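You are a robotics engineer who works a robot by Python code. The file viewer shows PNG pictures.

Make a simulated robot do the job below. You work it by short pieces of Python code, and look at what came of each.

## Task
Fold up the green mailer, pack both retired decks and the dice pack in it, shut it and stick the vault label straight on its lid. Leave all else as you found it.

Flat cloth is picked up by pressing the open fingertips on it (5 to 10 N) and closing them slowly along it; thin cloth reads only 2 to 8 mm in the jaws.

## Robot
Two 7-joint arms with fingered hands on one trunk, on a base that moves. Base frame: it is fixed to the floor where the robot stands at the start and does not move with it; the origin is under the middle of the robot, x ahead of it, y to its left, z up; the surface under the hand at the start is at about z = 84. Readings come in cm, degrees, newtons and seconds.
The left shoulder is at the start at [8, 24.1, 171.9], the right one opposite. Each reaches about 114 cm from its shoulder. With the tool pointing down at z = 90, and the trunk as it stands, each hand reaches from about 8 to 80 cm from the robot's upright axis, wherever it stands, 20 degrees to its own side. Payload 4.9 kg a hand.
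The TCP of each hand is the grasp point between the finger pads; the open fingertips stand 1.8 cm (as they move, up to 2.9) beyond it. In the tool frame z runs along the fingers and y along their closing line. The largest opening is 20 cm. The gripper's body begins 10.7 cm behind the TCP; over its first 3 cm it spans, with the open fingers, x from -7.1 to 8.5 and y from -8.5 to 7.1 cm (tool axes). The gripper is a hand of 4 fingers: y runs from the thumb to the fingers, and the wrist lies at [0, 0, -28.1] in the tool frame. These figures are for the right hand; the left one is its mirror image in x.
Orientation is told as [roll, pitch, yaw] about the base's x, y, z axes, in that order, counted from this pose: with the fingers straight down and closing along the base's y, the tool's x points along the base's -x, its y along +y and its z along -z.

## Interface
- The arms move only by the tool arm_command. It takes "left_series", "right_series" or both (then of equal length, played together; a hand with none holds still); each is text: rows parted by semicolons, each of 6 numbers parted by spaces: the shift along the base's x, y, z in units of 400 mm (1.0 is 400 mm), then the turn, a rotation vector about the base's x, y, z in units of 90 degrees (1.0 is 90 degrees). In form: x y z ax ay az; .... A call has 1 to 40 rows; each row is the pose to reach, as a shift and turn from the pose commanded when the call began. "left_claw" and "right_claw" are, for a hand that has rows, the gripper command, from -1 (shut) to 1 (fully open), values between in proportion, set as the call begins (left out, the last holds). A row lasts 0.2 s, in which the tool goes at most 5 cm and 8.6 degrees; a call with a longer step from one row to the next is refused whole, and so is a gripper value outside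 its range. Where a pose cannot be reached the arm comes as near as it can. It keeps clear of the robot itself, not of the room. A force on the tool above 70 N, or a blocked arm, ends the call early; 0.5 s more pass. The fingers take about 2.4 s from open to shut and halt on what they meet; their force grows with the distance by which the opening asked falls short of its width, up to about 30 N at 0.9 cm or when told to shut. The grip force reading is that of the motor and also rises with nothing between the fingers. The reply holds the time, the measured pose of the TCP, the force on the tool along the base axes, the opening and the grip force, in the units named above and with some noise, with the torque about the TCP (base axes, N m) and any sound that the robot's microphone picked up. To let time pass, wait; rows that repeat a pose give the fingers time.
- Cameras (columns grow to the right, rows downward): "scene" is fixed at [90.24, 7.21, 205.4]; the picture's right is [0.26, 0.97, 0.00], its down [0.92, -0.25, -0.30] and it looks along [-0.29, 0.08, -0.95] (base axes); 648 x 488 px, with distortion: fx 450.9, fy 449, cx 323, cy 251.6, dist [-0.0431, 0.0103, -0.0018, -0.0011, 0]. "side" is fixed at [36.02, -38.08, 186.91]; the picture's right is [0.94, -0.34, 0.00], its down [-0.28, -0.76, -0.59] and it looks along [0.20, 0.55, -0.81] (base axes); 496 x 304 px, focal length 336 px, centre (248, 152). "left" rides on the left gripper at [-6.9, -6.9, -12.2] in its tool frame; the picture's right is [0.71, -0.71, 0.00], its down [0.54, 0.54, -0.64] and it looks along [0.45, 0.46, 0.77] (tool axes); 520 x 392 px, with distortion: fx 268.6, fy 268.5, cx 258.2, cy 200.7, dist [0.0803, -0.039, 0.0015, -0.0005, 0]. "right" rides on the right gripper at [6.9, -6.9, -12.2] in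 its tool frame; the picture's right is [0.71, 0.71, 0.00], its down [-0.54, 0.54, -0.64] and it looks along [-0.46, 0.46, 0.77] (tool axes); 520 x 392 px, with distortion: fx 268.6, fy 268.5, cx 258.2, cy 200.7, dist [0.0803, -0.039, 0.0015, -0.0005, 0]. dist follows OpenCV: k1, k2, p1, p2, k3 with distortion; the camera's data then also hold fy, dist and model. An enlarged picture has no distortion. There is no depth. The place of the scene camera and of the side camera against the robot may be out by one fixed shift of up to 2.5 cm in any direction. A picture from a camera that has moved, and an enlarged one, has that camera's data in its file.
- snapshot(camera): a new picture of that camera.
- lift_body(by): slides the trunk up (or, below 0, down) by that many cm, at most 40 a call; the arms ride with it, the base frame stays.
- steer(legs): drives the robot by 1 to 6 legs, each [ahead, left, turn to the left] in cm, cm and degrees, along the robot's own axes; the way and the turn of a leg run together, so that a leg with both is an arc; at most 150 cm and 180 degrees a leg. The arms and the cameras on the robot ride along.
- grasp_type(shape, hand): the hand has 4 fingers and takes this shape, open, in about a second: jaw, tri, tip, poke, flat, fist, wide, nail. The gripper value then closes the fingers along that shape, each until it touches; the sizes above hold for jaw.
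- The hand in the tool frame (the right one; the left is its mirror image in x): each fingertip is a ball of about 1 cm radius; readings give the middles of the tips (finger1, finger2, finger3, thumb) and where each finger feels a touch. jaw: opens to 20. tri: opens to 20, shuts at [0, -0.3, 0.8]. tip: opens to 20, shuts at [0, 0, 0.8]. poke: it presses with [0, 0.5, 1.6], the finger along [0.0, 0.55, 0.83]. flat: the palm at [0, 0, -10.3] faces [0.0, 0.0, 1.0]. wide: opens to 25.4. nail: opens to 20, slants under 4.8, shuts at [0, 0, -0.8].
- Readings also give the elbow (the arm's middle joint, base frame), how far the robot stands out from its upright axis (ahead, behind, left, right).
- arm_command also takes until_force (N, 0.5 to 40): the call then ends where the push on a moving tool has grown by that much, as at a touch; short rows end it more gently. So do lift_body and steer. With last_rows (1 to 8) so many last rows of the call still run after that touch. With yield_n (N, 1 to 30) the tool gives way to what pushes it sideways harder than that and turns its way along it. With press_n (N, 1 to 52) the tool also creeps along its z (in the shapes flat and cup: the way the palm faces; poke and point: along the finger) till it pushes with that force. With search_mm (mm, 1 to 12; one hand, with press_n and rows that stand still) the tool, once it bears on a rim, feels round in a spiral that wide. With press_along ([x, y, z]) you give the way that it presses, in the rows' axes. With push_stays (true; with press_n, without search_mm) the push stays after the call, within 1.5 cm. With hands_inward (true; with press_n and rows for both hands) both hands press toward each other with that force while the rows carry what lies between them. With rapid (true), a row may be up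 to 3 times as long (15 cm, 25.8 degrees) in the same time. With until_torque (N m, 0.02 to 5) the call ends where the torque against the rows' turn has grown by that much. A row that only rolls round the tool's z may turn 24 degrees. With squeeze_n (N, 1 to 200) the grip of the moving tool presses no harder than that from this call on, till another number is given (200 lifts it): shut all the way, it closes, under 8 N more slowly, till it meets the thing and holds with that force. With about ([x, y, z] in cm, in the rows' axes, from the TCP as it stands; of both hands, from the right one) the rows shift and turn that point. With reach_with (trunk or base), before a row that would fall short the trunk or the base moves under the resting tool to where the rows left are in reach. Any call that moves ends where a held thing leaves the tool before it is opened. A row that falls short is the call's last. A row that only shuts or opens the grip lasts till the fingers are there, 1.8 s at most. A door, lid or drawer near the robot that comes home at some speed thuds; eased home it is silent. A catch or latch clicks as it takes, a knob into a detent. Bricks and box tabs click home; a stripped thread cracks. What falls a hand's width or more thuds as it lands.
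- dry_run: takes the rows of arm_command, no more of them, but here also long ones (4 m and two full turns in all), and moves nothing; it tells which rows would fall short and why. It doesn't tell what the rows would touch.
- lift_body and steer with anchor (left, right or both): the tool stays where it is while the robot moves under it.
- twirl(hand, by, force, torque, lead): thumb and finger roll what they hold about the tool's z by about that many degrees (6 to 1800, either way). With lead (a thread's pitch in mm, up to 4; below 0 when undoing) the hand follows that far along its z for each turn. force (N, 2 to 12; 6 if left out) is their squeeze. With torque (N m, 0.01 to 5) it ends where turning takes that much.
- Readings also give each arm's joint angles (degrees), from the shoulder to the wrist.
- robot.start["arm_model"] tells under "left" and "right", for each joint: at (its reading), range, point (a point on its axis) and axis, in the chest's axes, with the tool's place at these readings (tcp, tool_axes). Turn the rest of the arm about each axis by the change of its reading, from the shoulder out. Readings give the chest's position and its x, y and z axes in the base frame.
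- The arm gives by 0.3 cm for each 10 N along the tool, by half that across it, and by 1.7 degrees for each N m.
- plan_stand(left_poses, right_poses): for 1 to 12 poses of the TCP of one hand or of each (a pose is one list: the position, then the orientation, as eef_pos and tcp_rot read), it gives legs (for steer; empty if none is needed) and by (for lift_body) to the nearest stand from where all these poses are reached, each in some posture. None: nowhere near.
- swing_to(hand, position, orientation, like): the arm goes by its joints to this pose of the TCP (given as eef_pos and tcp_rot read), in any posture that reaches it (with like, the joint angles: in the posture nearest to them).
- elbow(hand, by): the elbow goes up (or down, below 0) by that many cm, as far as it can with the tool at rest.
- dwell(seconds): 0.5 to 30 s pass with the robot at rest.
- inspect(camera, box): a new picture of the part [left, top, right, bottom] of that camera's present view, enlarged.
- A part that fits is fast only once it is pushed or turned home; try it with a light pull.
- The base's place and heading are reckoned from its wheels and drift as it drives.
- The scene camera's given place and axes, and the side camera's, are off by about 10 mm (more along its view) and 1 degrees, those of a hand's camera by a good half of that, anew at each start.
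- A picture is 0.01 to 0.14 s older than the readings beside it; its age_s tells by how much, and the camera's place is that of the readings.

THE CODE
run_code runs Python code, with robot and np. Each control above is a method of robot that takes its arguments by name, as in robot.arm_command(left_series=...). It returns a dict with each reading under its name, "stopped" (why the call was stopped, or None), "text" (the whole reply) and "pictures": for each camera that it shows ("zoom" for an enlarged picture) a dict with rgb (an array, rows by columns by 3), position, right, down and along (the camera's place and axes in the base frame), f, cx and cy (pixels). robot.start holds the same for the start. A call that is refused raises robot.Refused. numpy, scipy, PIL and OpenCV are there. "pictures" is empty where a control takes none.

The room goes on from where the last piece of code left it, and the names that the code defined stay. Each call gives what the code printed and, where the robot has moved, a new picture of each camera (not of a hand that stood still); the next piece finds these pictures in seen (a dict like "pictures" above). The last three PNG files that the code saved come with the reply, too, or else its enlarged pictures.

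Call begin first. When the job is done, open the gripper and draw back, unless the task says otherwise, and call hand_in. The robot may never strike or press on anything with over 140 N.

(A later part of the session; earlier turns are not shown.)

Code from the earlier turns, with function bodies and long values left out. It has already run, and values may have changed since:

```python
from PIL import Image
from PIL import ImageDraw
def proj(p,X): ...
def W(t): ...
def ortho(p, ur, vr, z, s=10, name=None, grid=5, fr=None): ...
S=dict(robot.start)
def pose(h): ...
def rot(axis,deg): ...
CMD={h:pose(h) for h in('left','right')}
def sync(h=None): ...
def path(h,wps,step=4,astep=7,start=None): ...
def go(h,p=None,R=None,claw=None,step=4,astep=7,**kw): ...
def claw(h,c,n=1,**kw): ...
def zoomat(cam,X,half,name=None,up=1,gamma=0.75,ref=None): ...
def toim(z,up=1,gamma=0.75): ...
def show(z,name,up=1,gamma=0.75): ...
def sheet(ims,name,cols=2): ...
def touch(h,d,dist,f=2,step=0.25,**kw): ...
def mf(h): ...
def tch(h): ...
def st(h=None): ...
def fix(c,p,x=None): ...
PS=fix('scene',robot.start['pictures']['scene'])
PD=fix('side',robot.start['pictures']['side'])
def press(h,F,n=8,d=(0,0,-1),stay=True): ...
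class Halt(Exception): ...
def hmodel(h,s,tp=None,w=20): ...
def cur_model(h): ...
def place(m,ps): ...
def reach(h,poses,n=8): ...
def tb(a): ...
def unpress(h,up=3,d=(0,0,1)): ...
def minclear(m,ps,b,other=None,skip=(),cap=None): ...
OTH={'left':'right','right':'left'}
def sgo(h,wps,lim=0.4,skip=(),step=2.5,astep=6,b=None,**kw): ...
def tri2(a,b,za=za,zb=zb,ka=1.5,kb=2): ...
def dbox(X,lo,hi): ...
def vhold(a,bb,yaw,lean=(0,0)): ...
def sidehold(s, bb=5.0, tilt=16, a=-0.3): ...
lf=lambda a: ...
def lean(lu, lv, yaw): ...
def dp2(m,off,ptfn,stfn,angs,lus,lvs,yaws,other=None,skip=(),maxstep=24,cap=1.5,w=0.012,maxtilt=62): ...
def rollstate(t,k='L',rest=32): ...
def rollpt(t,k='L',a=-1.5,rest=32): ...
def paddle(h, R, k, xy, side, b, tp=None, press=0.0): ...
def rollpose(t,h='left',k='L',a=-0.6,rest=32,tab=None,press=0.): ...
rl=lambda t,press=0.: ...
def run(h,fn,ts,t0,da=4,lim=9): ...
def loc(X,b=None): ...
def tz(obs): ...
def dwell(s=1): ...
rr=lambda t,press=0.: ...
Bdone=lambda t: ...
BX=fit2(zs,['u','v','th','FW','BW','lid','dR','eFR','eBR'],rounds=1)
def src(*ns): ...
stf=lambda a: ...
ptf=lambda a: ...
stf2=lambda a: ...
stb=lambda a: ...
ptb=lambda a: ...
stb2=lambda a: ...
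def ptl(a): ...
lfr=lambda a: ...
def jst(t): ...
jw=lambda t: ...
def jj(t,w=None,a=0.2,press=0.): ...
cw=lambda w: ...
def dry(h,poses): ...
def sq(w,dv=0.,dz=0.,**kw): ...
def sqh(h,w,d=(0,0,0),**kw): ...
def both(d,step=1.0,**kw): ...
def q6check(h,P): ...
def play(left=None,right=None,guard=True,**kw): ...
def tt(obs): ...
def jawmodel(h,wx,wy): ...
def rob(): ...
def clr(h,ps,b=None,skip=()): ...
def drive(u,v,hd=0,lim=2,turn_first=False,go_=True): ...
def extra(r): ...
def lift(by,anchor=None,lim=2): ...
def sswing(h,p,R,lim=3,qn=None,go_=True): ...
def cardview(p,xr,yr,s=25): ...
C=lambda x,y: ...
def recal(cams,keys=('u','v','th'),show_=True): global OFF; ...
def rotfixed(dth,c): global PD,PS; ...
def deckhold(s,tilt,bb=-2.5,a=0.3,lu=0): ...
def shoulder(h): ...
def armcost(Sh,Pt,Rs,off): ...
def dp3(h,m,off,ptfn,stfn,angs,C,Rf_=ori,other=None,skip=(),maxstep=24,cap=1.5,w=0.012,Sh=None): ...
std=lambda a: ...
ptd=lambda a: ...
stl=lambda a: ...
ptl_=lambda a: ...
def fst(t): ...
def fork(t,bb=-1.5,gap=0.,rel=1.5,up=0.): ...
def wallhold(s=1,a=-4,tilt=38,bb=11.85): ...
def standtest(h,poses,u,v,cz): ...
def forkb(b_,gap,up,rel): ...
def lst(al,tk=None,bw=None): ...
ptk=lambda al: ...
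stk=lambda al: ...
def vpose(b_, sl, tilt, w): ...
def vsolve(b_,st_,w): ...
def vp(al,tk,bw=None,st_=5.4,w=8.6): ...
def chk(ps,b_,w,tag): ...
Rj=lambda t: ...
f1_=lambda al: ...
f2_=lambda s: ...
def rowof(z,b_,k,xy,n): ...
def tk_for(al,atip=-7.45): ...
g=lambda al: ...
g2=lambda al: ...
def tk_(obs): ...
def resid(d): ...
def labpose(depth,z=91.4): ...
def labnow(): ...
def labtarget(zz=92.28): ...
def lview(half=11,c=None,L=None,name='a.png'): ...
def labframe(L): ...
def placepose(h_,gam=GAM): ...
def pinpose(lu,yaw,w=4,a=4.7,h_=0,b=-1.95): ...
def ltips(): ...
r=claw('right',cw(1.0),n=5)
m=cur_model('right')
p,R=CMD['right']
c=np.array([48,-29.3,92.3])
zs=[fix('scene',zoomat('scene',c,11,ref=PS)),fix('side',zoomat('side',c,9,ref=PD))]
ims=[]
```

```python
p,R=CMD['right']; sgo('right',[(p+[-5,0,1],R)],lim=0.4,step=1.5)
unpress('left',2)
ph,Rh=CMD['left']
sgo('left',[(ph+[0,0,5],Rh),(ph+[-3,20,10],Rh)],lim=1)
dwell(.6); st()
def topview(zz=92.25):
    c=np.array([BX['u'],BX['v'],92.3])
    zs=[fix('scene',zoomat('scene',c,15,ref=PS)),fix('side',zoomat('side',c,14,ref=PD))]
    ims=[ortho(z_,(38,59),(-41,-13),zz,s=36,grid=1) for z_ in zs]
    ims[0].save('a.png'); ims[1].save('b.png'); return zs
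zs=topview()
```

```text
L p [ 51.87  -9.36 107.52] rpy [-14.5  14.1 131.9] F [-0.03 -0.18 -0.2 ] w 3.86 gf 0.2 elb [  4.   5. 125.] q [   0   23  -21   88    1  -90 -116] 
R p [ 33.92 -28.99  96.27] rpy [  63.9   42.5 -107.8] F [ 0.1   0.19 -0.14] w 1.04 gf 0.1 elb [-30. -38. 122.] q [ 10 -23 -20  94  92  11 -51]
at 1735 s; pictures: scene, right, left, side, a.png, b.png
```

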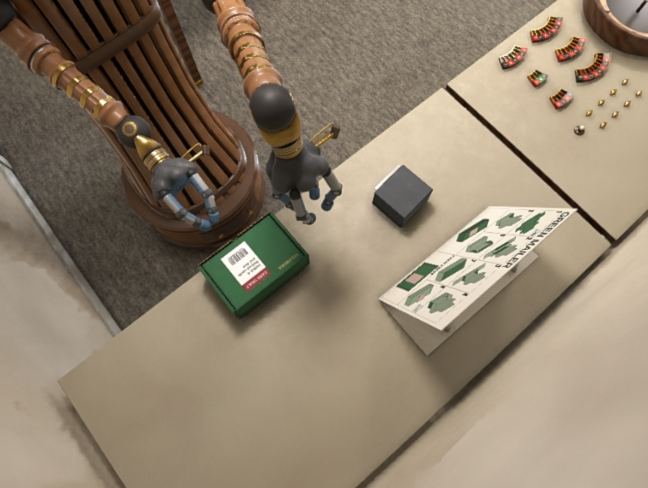

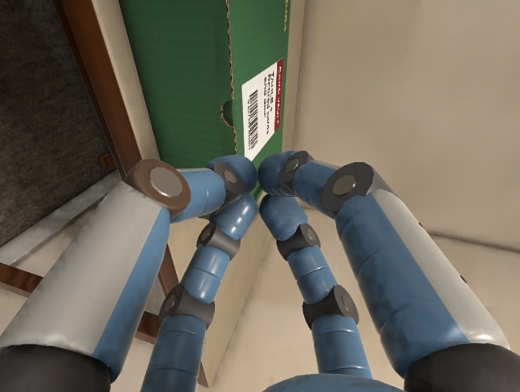

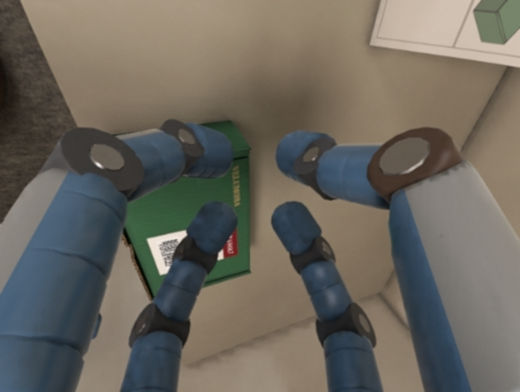

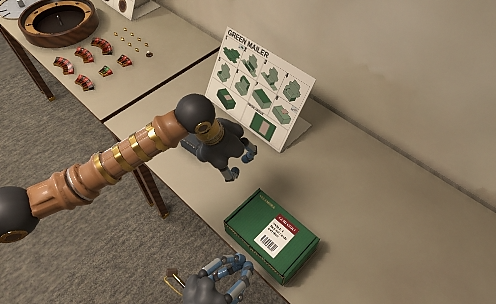

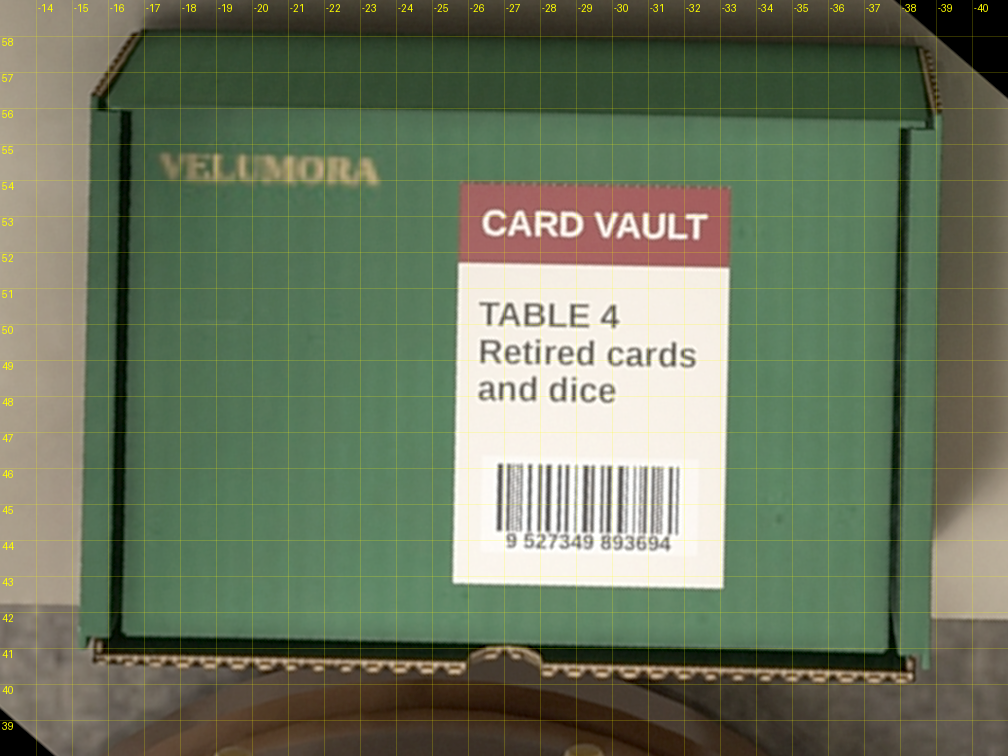

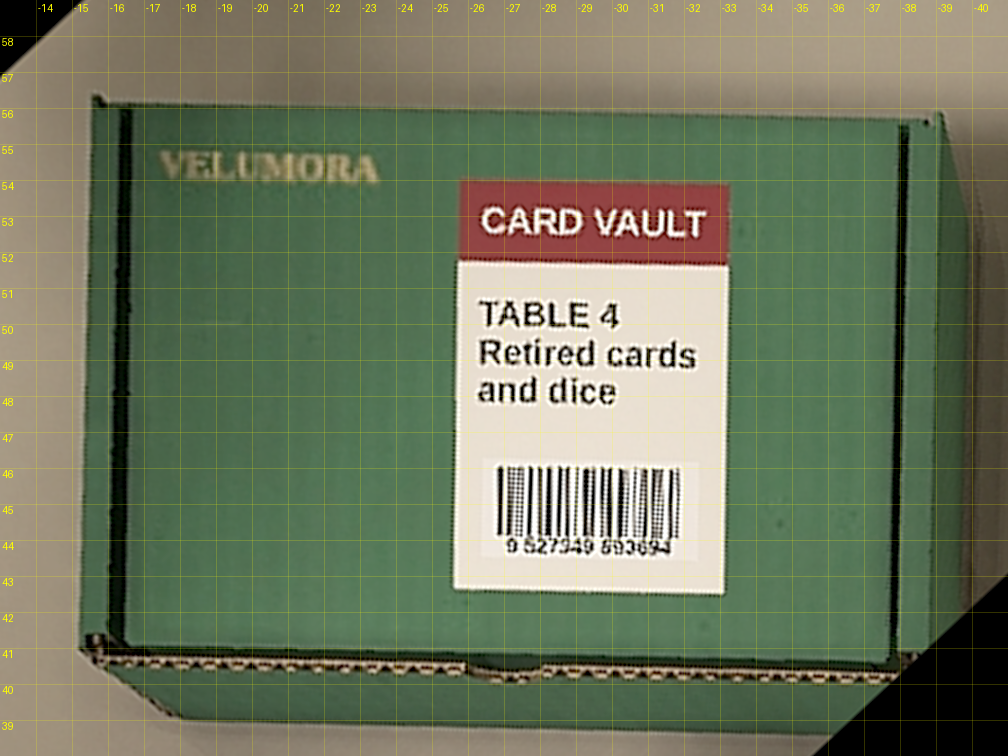

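```python
LC=np.array([48.28,-29.42,92.15])
lift(-6,anchor='both'); st()
claw('left',cw(5.5),n=4)
Rp=rot('z',-1.1)@lean(-1.5,0,-225)
def labpress_pose(a,h_): return LC+[a,-0.02*a,1.8+h_+0.026*a+0.2],Rp
wps=[(labpress_pose(0,8)[0],Rp),labpress_pose(0,1.2)]
reach('left',path('left',wps+[labpress_pose(2.2,0)]))
sgo('left',wps,lim=0.5); dwell(.5)
r=touch('left',(0,0,-1),2.0,f=2,step=0.15); sync('left'); dwell(.6); st('left')
r=press('left',12,n=12); dwell(1.5); st('left'); print(extra(r), ltips().round(2))
```

```text
chest 158.43 []
L p [ 51.82  -9.39 107.57] rpy [-14.5  14.1 131.9] F [-0.24  0.44  0.  ] w 3.86 gf 0.1 elb [  6.   5. 120.] q [  -1   25  -20   93    2  -97 -116] 
R p [ 33.98 -29.12  96.38] rpy [  63.9   42.5 -107.8] F [0.18 0.14 0.2 ] w 1.04 gf 0.2 elb [-31. -41. 116.] q [  0 -24 -15 104 119  17 -76] 
left (row,err,q4,q6,q7,col,elbow v) [(0, np.float64(0.0), 88, -98, -118, 35, 0), (1, np.float64(0.0), 83, -99, -115, 36, -1), (2, np.float64(0.0), 79, -99, -112, 36, -3), (3, np.float64(0.0), 73, -100, -110, 37, -4), (5, np.float64(0.0), 59, -98, -105, 38, -9), (6, np.float64(0.0), 54, -93, -106, 38, -9), (7, np.float64(0.0), 49, -88, -106, 37, -9), (8, np.float64(0.0), 39, -83, -107, 39, -10)]
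  >> stopped in row 10 (left hand): the force on the tool changed by as much as was asked; the commanded pose now lies on the row's line, as far along as the tool got
L p [ 48.4  -29.39  94.21] rpy [ -1.    0.8 133.9] F [ 0.21 -0.36  0.41] w 5.43 gf 0.1 elb [ 13.  -6. 128.] q [ -21   42  -20   48   12  -87 -101] 
L p [ 48.45 -29.31  94.24] rpy [ -1.2   1.  133.8] F [-1.    1.27 12.61] w 5.43 gf 0.0 elb [ 13.  -6. 128.] q [ -21   42  -20   48   12  -87 -100] {'f1': [46.17, -26.64, 92.23], 'f2': [46.03, -31.85, 92.28], 'f3': [50.89, -31.81, 92.37], 'th': [51.48, -26.75, 92.43]}
[] [[ 45.87 -26.58  93.38]
 [ 45.75 -31.85  93.39]
 [ 51.08 -32.    93.47]
 [ 51.16 -26.73  93.48]]
at 1749 s; pictures: scene, left, side
```

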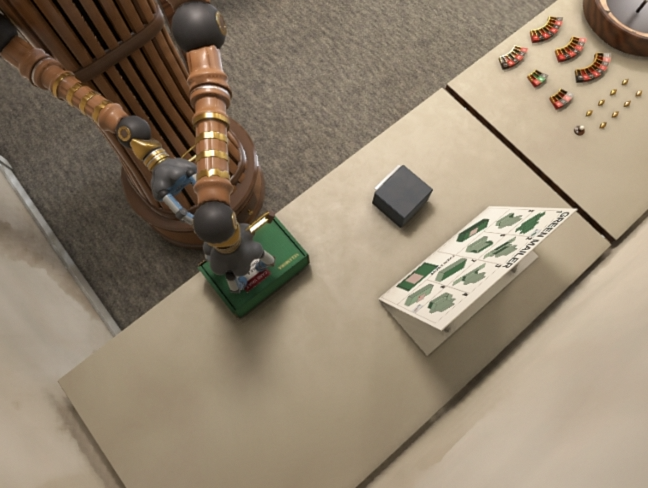

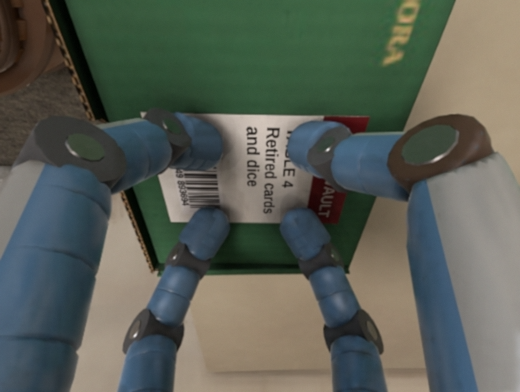

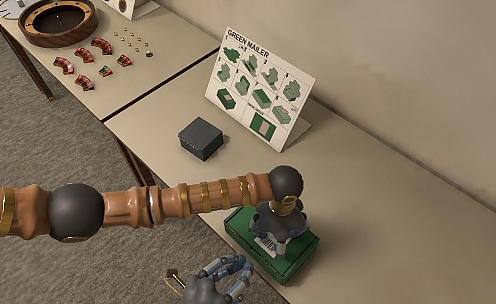

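```python
def dab(a,F=12):
    p,R=labpress_pose(a,0.9); go('left',p,R,step=1); dwell(.5)
    touch('left',(0,0,-1),1.6,f=2,step=0.15); sync('left')
    r=press('left',F,n=12); dwell(1.5); print(a,mf('left'),pose('left')[0].round(2),tch('left'),extra(r))
    unpress('left',0.6)
unpress('left',0.6)
for a in(2.1,-2.1): dab(a)
claw('left',cw(1.6),n=6); dwell(.5); print(S['left_fingertips'])
for a in(-3.4,0,3.4): dab(a)
st('left')
```

```text
>> stopped in row 8 (left hand): the force on the tool changed by as much as was asked; the commanded pose now lies on the row's line, as far along as the tool got
2.1 [-1.99  1.44 11.68] [ 50.48 -29.41  94.26] {'f1': [48.27, -26.7, 92.29], 'f2': [47.99, -31.85, 92.27], 'f3': [53.12, -31.96, 92.48], 'th': [53.51, -26.48, 92.48]} []
  >> stopped in row 2 (left hand): the held thing left the tool; the commanded pose is now the measured one
Traceback (most recent call last):
  File "code217", line 5, in dab
    unpress('left',0.6)
    ~~~~~~~^^^^^^^^^^^^
  File "code55", line 3, in unpress
    sync(h); r=go(h,CMD[h][0]+np.asarray(d,float)*(up+0.8),step=1,tol=3); dwell(0.5); sync(h); return r
               ~~^^^^^^^^^^^^^^^^^^^^^^^^^^^^^^^^^^^^^^^^^^^^^^^^^^^^^^^
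  File "code8", line 70, in go
    return play(**k,**kw)
  File "code137", line 15, in play
    r=_play0(left=left,right=right,**kw)
Halt: stopped in row 2 (left hand): the held thing left the tool; the commanded pose is now the measured one
at 1759 s; pictures: scene, left, side
```

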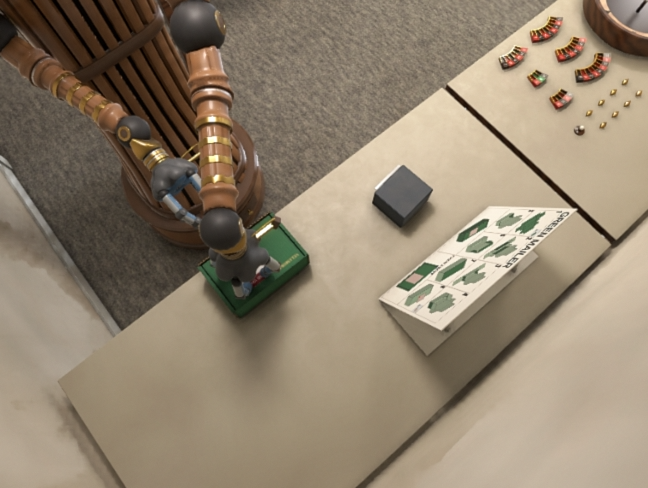

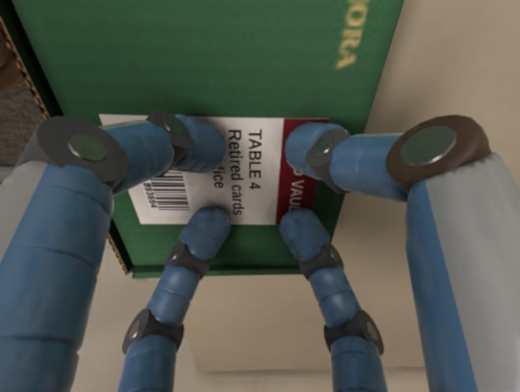

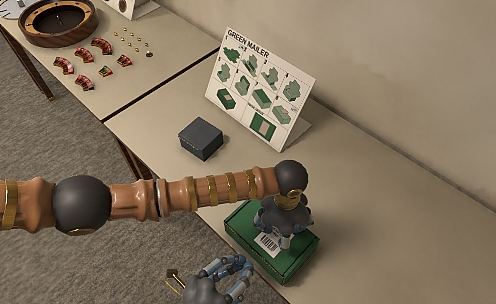

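```python
def lift_off(h,up):
    try: unpress(h,up)
    except Halt as e:
        if 'left the tool' not in str(e): raise
        sync(h); dwell(.5); sync(h)
def dab(a,F=12):
    p,R=labpress_pose(a,1.0); sync('left')
    if CMD['left'][0][2]<p[2]-0.15: go('left',[*CMD['left'][0][:2],p[2]],step=0.5)
    go('left',p,R,step=1); dwell(.5)
    touch('left',(0,0,-1),1.6,f=2,step=0.15); sync('left')
    r=press('left',F,n=12); dwell(1.5); print(a,mf('left'),pose('left')[0].round(2),tch('left'),extra(r))
    lift_off('left',0.6)
sync('left'); st('left')
dab(-2.1)
sync('left'); go('left',[*CMD['left'][0][:2],95.8],step=0.5)
claw('left',cw(1.6),n=6); dwell(.5); print(S['left_fingertips'])
for a in(-3.4,0,3.4): dab(a)
st('left')
```

```text
L p [ 50.47 -29.35  94.23] rpy [ -1.2   1.1 133.8] F [-1.2  -0.21  4.1 ] w 5.46 gf 0.1 elb [ 15.  -7. 130.] q [ -22   45  -20   41   13  -84 -102] {'f1': [48.13, -27.08, 92.33], 'f2': [48.23, -31.74, 92.28], 'f3': [52.87, -32.04, 92.35], 'th': [53.21, -26.66, 92.41]}
  >> stopped in row 8 (left hand): the force on the tool changed by as much as was asked; the commanded pose now lies on the row's line, as far along as the tool got
-2.1 [-2.23  1.58 12.68] [ 46.17 -29.36  94.01] {'f1': [43.84, -26.85, 92.05], 'f2': [43.65, -31.86, 91.99], 'f3': [48.75, -31.81, 92.18], 'th': [49.15, -26.67, 92.22]} []
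[[-1.81, -0.02, 0.84], [0.05, 1.89, 0.84], [1.7, -0.06, 0.81], [0.0, -1.75, 0.77]]
  >> stopped in row 10 (left hand): the force on the tool changed by as much as was asked; the commanded pose now lies on the row's line, as far along as the tool got
-3.4 [-0.93  1.6  11.16] [ 44.75 -29.32  93.98] {'f1': [43.58, -28.5, 92.05], 'f2': [43.66, -30.42, 92.05], 'f3': [45.91, -30.56, 92.17], 'th': [46.24, -28.06, 92.08]} []
  >> stopped in row 8 (left hand): the force on the tool changed by as much as was asked; the commanded pose now lies on the row's line, as far along as the tool got
0 [ 0.14  1.17 11.91] [ 48.45 -29.43  94.19] {'f2': [47.26, -30.43, 92.25], 'th': [49.86, -28.07, 92.39]} []
  >> stopped in row 10 (left hand): the force on the tool changed by as much as was asked; the commanded pose now lies on the row's line, as far along as the tool got
3.4 [-1.02  1.07 12.21] [ 51.58 -29.44  94.23] {'f1': [50.71, -28.07, 92.38], 'f2': [50.54, -30.49, 92.27], 'f3': [52.67, -30.62, 92.32], 'th': [52.97, -28.13, 92.29]} []
L p [ 51.62 -29.34  95.04] rpy [ -0.8   0.9 133.9] F [-0.16  0.21 -0.21] w 1.63 gf 0.1 elb [ 16.  -8. 131.] q [ -21   48  -20   38   14  -83 -102]
at 1803 s; pictures: scene, left, side
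```

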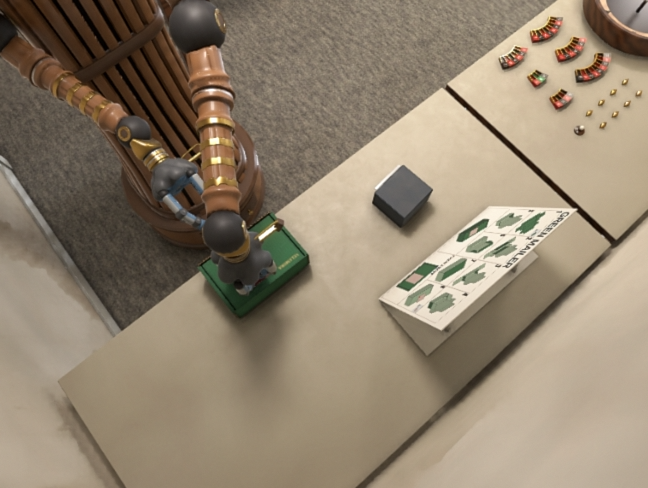

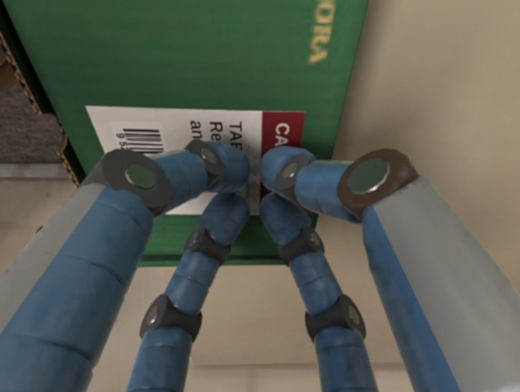

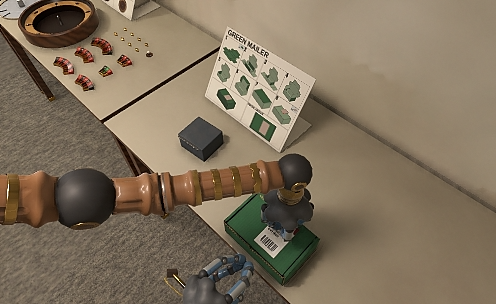

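```python
p,R=labpress_pose(0,1.0); sync('left'); go('left',p,R,step=1); dwell(.5)
touch('left',(0,0,-1),1.6,f=1.5,step=0.12); sync('left')
r=press('left',2.0,n=8,stay=False); dwell(.6); st('left')
p,R=CMD['left']
for k in range(1,6):
    try: r=play(left=[(p+[0,0.1*k,0],R)]*3,press_n=2.0,press_along=[0,0,-1])
    except Halt as e: print(e); break
    print(k,pose('left')[0].round(2),mf('left'))
lift_off('left',1); lift_off('left',1)
ph,Rh=CMD['left']
sgo('left',[(ph+[0,0,4],Rh),(np.array([50,-9,106.]),lean(-20,0,-225))],lim=0.5)
dwell(.6); st('left')
zs=topview()
```

```text
>> stopped in row 11 (left hand): the force on the tool changed by as much as was asked; the commanded pose now lies on the row's line, as far along as the tool got
L p [ 48.22 -29.56  94.24] rpy [ -1.4   1.  133.9] F [-0.22 -0.19  2.22] w 1.69 gf 0.0 elb [ 13.  -6. 127.] q [ -20   42  -21   49   12  -87 -100] {'f2': [47.32, -30.83, 92.3], 'f3': [49.24, -30.74, 92.32]}
1 [ 48.21 -29.57  94.24] [ 0.45 -0.75  2.27]
2 [ 48.26 -29.16  94.13] [-0.17 -1.53  2.77]
3 [ 48.34 -29.33  94.18] [-0.19 -0.05  0.45]
4 [ 48.14 -29.16  94.14] [ 0.92 -0.35  2.6 ]
5 [ 48.18 -29.07  94.22] [-0.39 -0.06  0.95]
L p [ 50.07  -8.94 106.09] rpy [-14.3  13.9 133.1] F [-0.22 -0.14 -0.18] w 1.69 gf 0.0 elb [  4.   6. 119.] q [   2   23  -23   95    2  -97 -114]
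at 1821 s; pictures: scene, left, side, a.png, b.png
```

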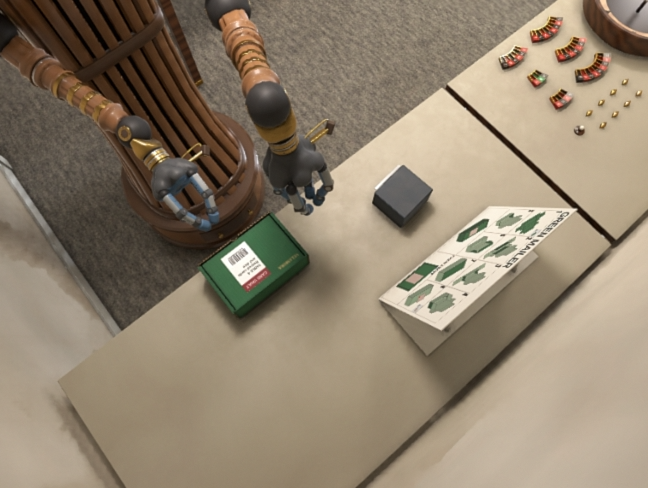

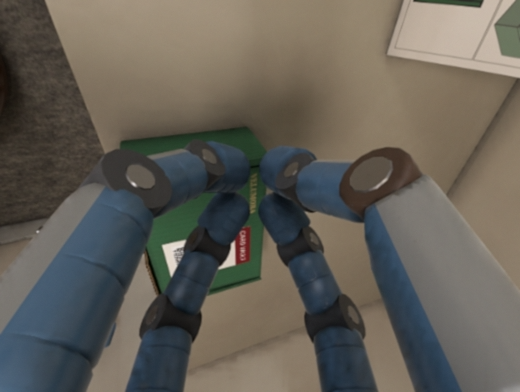

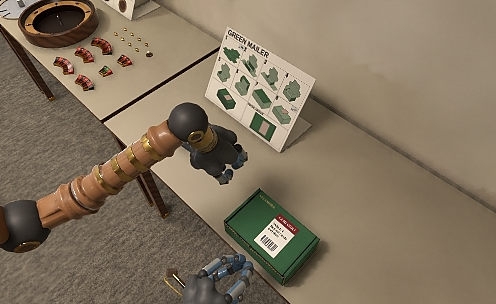

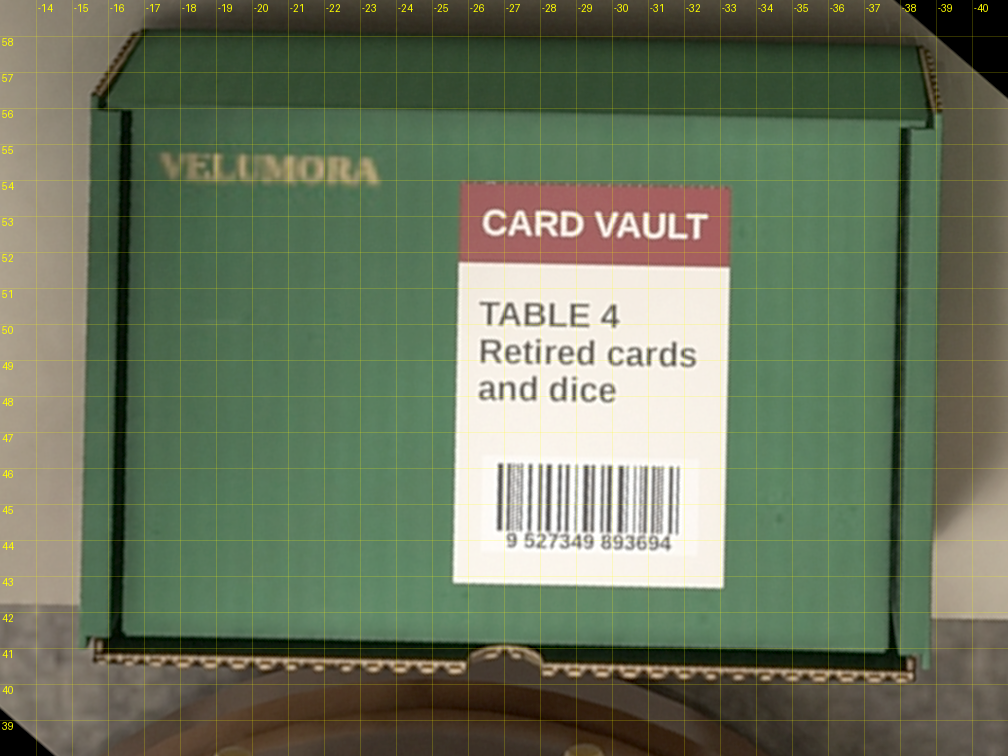

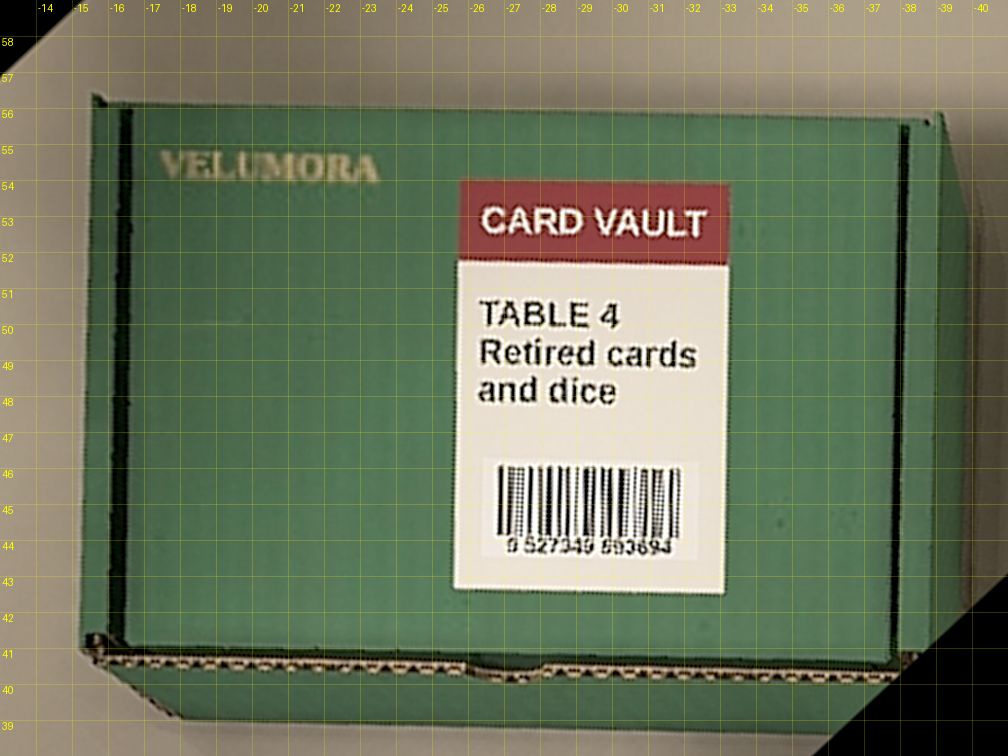

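```python
lift(8)
p,R=CMD['right']; wr=[(p+[-5,0,6],R)]; reach('right',path('right',wr)); sgo('right',wr,lim=1.5)
wl=[(np.array([33,4,116.]),lean(-25,0,-200))]; reach('left',path('left',wl)); sgo('left',wl,lim=1.5)
for h in('left','right'):
    print(h,minclear(hmodel(h,'jaw',w=20),CMD[h],BX,place(hmodel(OTH[h],'jaw',w=20),CMD[OTH[h]])))
```

```text
chest 166.44 []
right (row,err,q4,q6,q7,col,elbow v) [(0, np.float64(0.0), 110, 19, -84, 20, -40), (1, np.float64(0.0), 116, 21, -88, 19, -41)]
left (row,err,q4,q6,q7,col,elbow v) [(0, np.float64(0.0), 100, -97, -118, 32, 3), (1, np.float64(0.0), 106, -98, -115, 30, 4), (2, np.float64(0.0), 112, -99, -113, 29, 5), (3, np.float64(0.0), 117, -99, -111, 28, 5), (4, np.float64(0.0), 122, -99, -108, 26, 6), (5, np.float64(0.0), 127, -99, -107, 25, 6)]
left (11.5, 'hand', 'f2d')
right (5.2, 'column', 'wrist')
at 1827 s; pictures: scene, right, left, side
```

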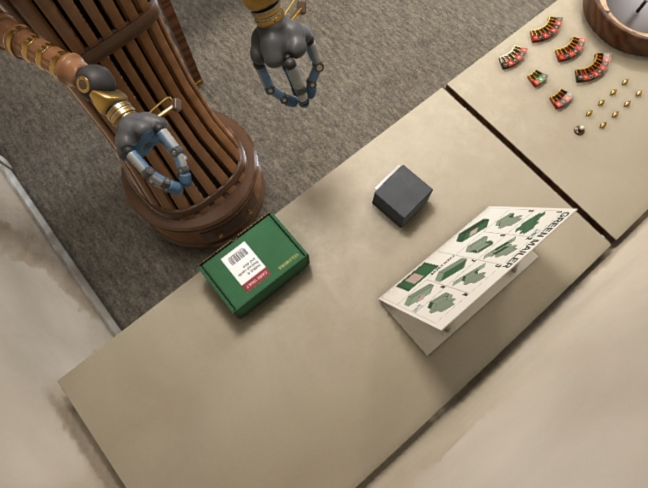

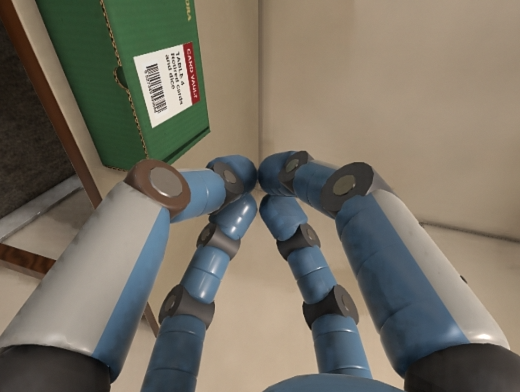

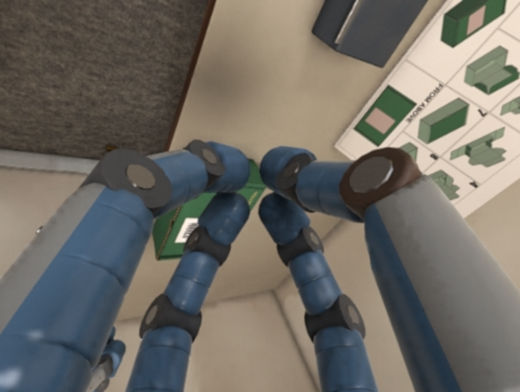

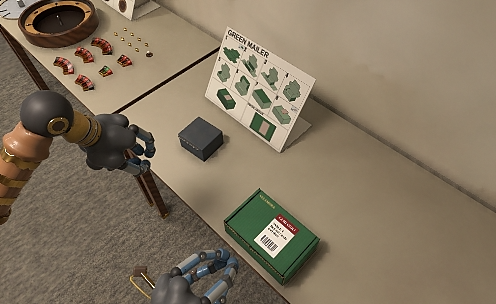

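```python
play(left=[CMD['left']]*14,right=[CMD['right']]*14,lc=1,rc=1)
dwell(10); st()
s_=robot.snapshot(camera='scene')['pictures']['scene']; d_=robot.snapshot(camera='side')['pictures']['side']
A=lambda p:Image.fromarray(np.asarray(p['rgb']).astype(np.uint8))
I=Image.new('RGB',(1296,488+304))
I.paste(A(robot.start['pictures']['scene']),(0,0)); I.paste(A(s_),(648,0)); I.paste(A(robot.start['pictures']['side']),(0,488)); I.paste(A(d_),(648,488)); I.save('a.png')
c=np.array([BX['u'],BX['v'],89])
z1=zoomat('scene',c,16,ref=PS); z2=zoomat('side',c,15,ref=PD)
sheet([toim(z1,1),toim(z2,1.3)],'b.png',2)
z3=zoomat('right',c,14); show(z3,'c.png',1.5,0.75)
```

```text
L p [ 32.79   4.09 115.94] rpy [ -9.1  23.3 158.1] F [ 0.11 -0.05 -0.04] w 19.93 gf 0.1 elb [-16.   6. 122.] q [  11   -4  -14  128   -3  -99 -108] 
R p [ 28.97 -29.09 110.35] rpy [  63.9   42.5 -107.6] F [-0.06  0.02  0.06] w 19.96 gf 0.1 elb [-36. -43. 126.] q [ -7 -31 -13 117 126  23 -83]
at 1842 s; pictures: scene, right, left, side, a.png, b.png, c.png
```

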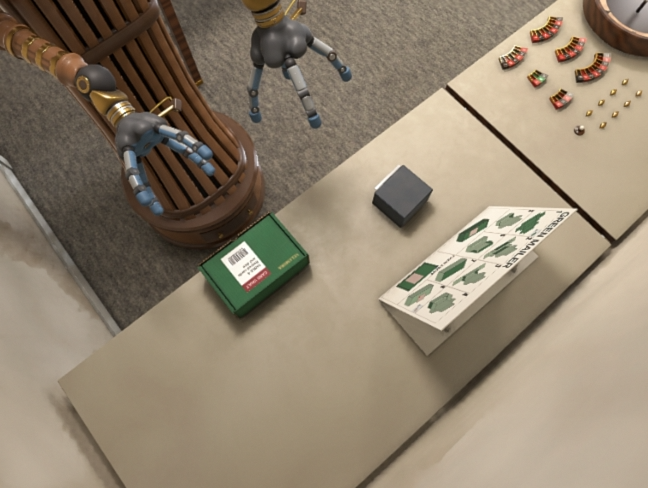

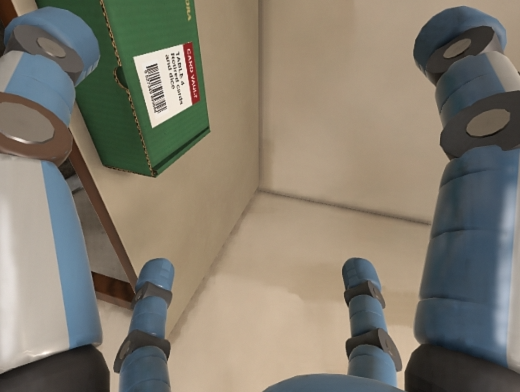

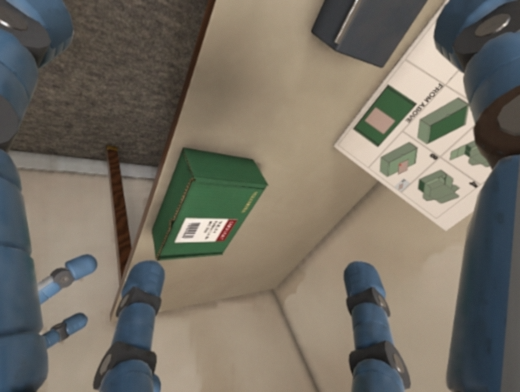

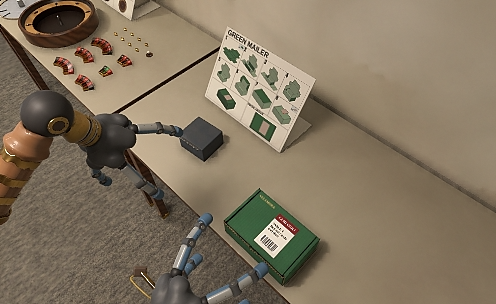

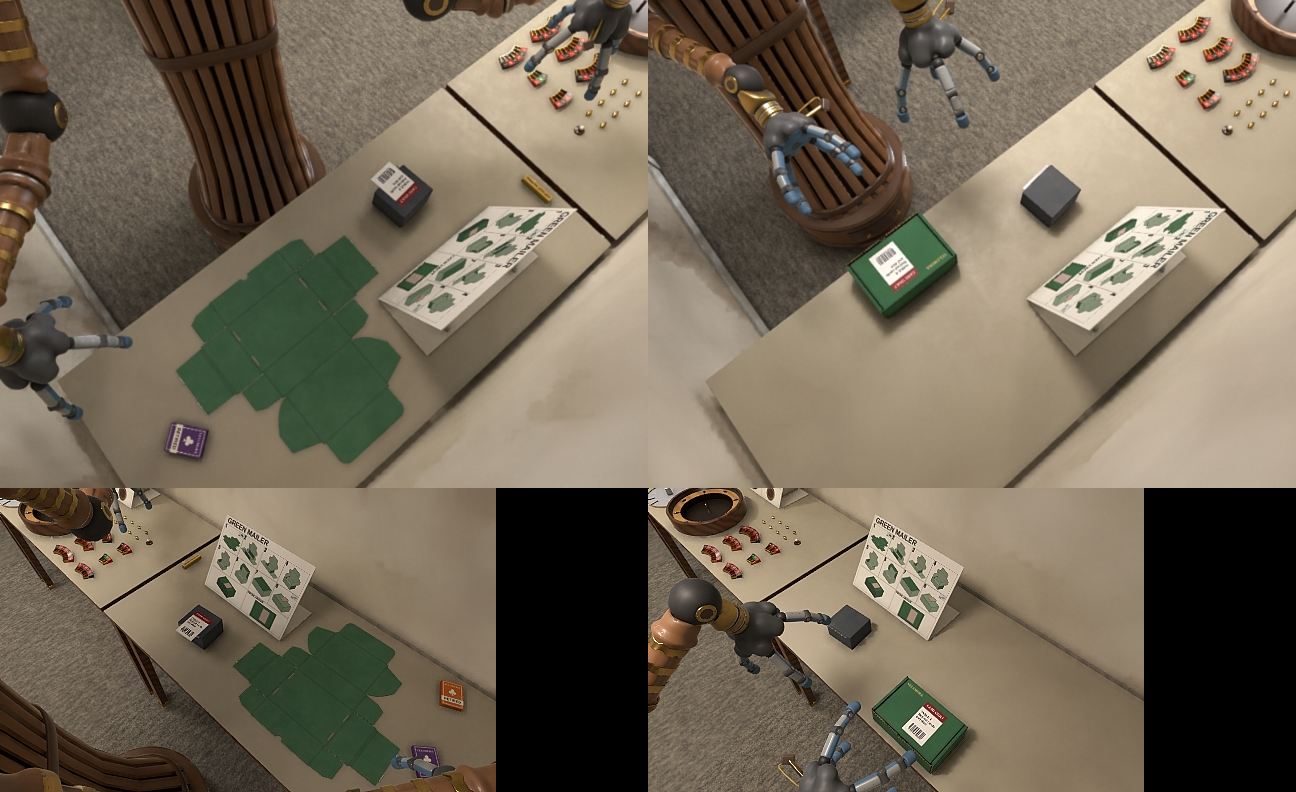

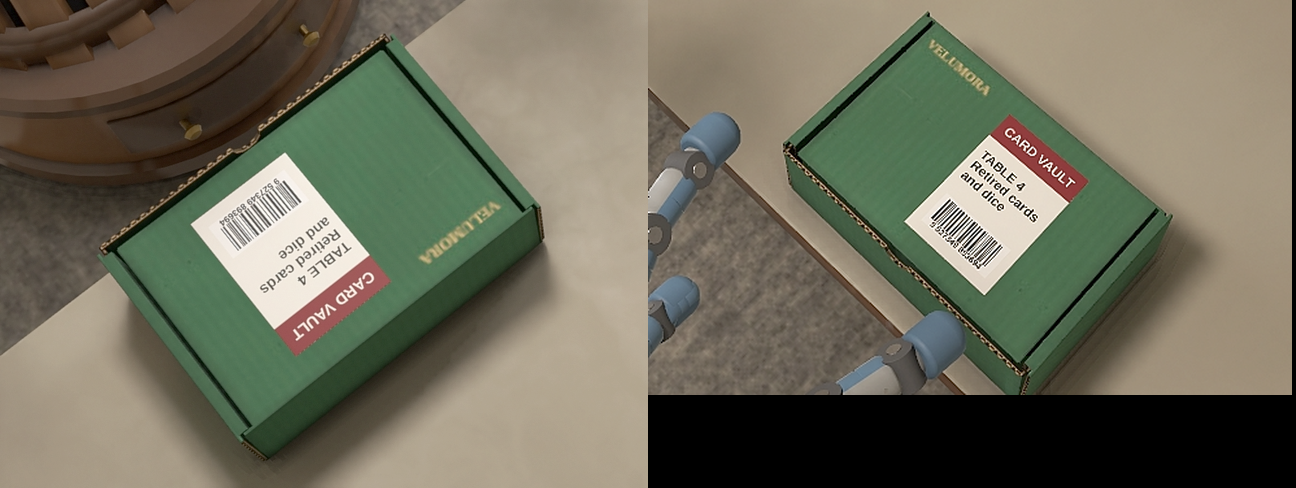

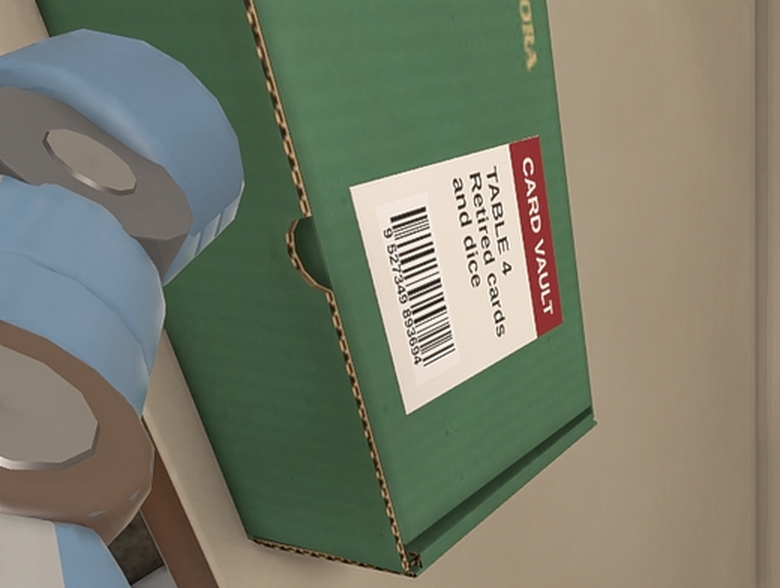

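Request:
hand_in()

```text
Handed in.
```

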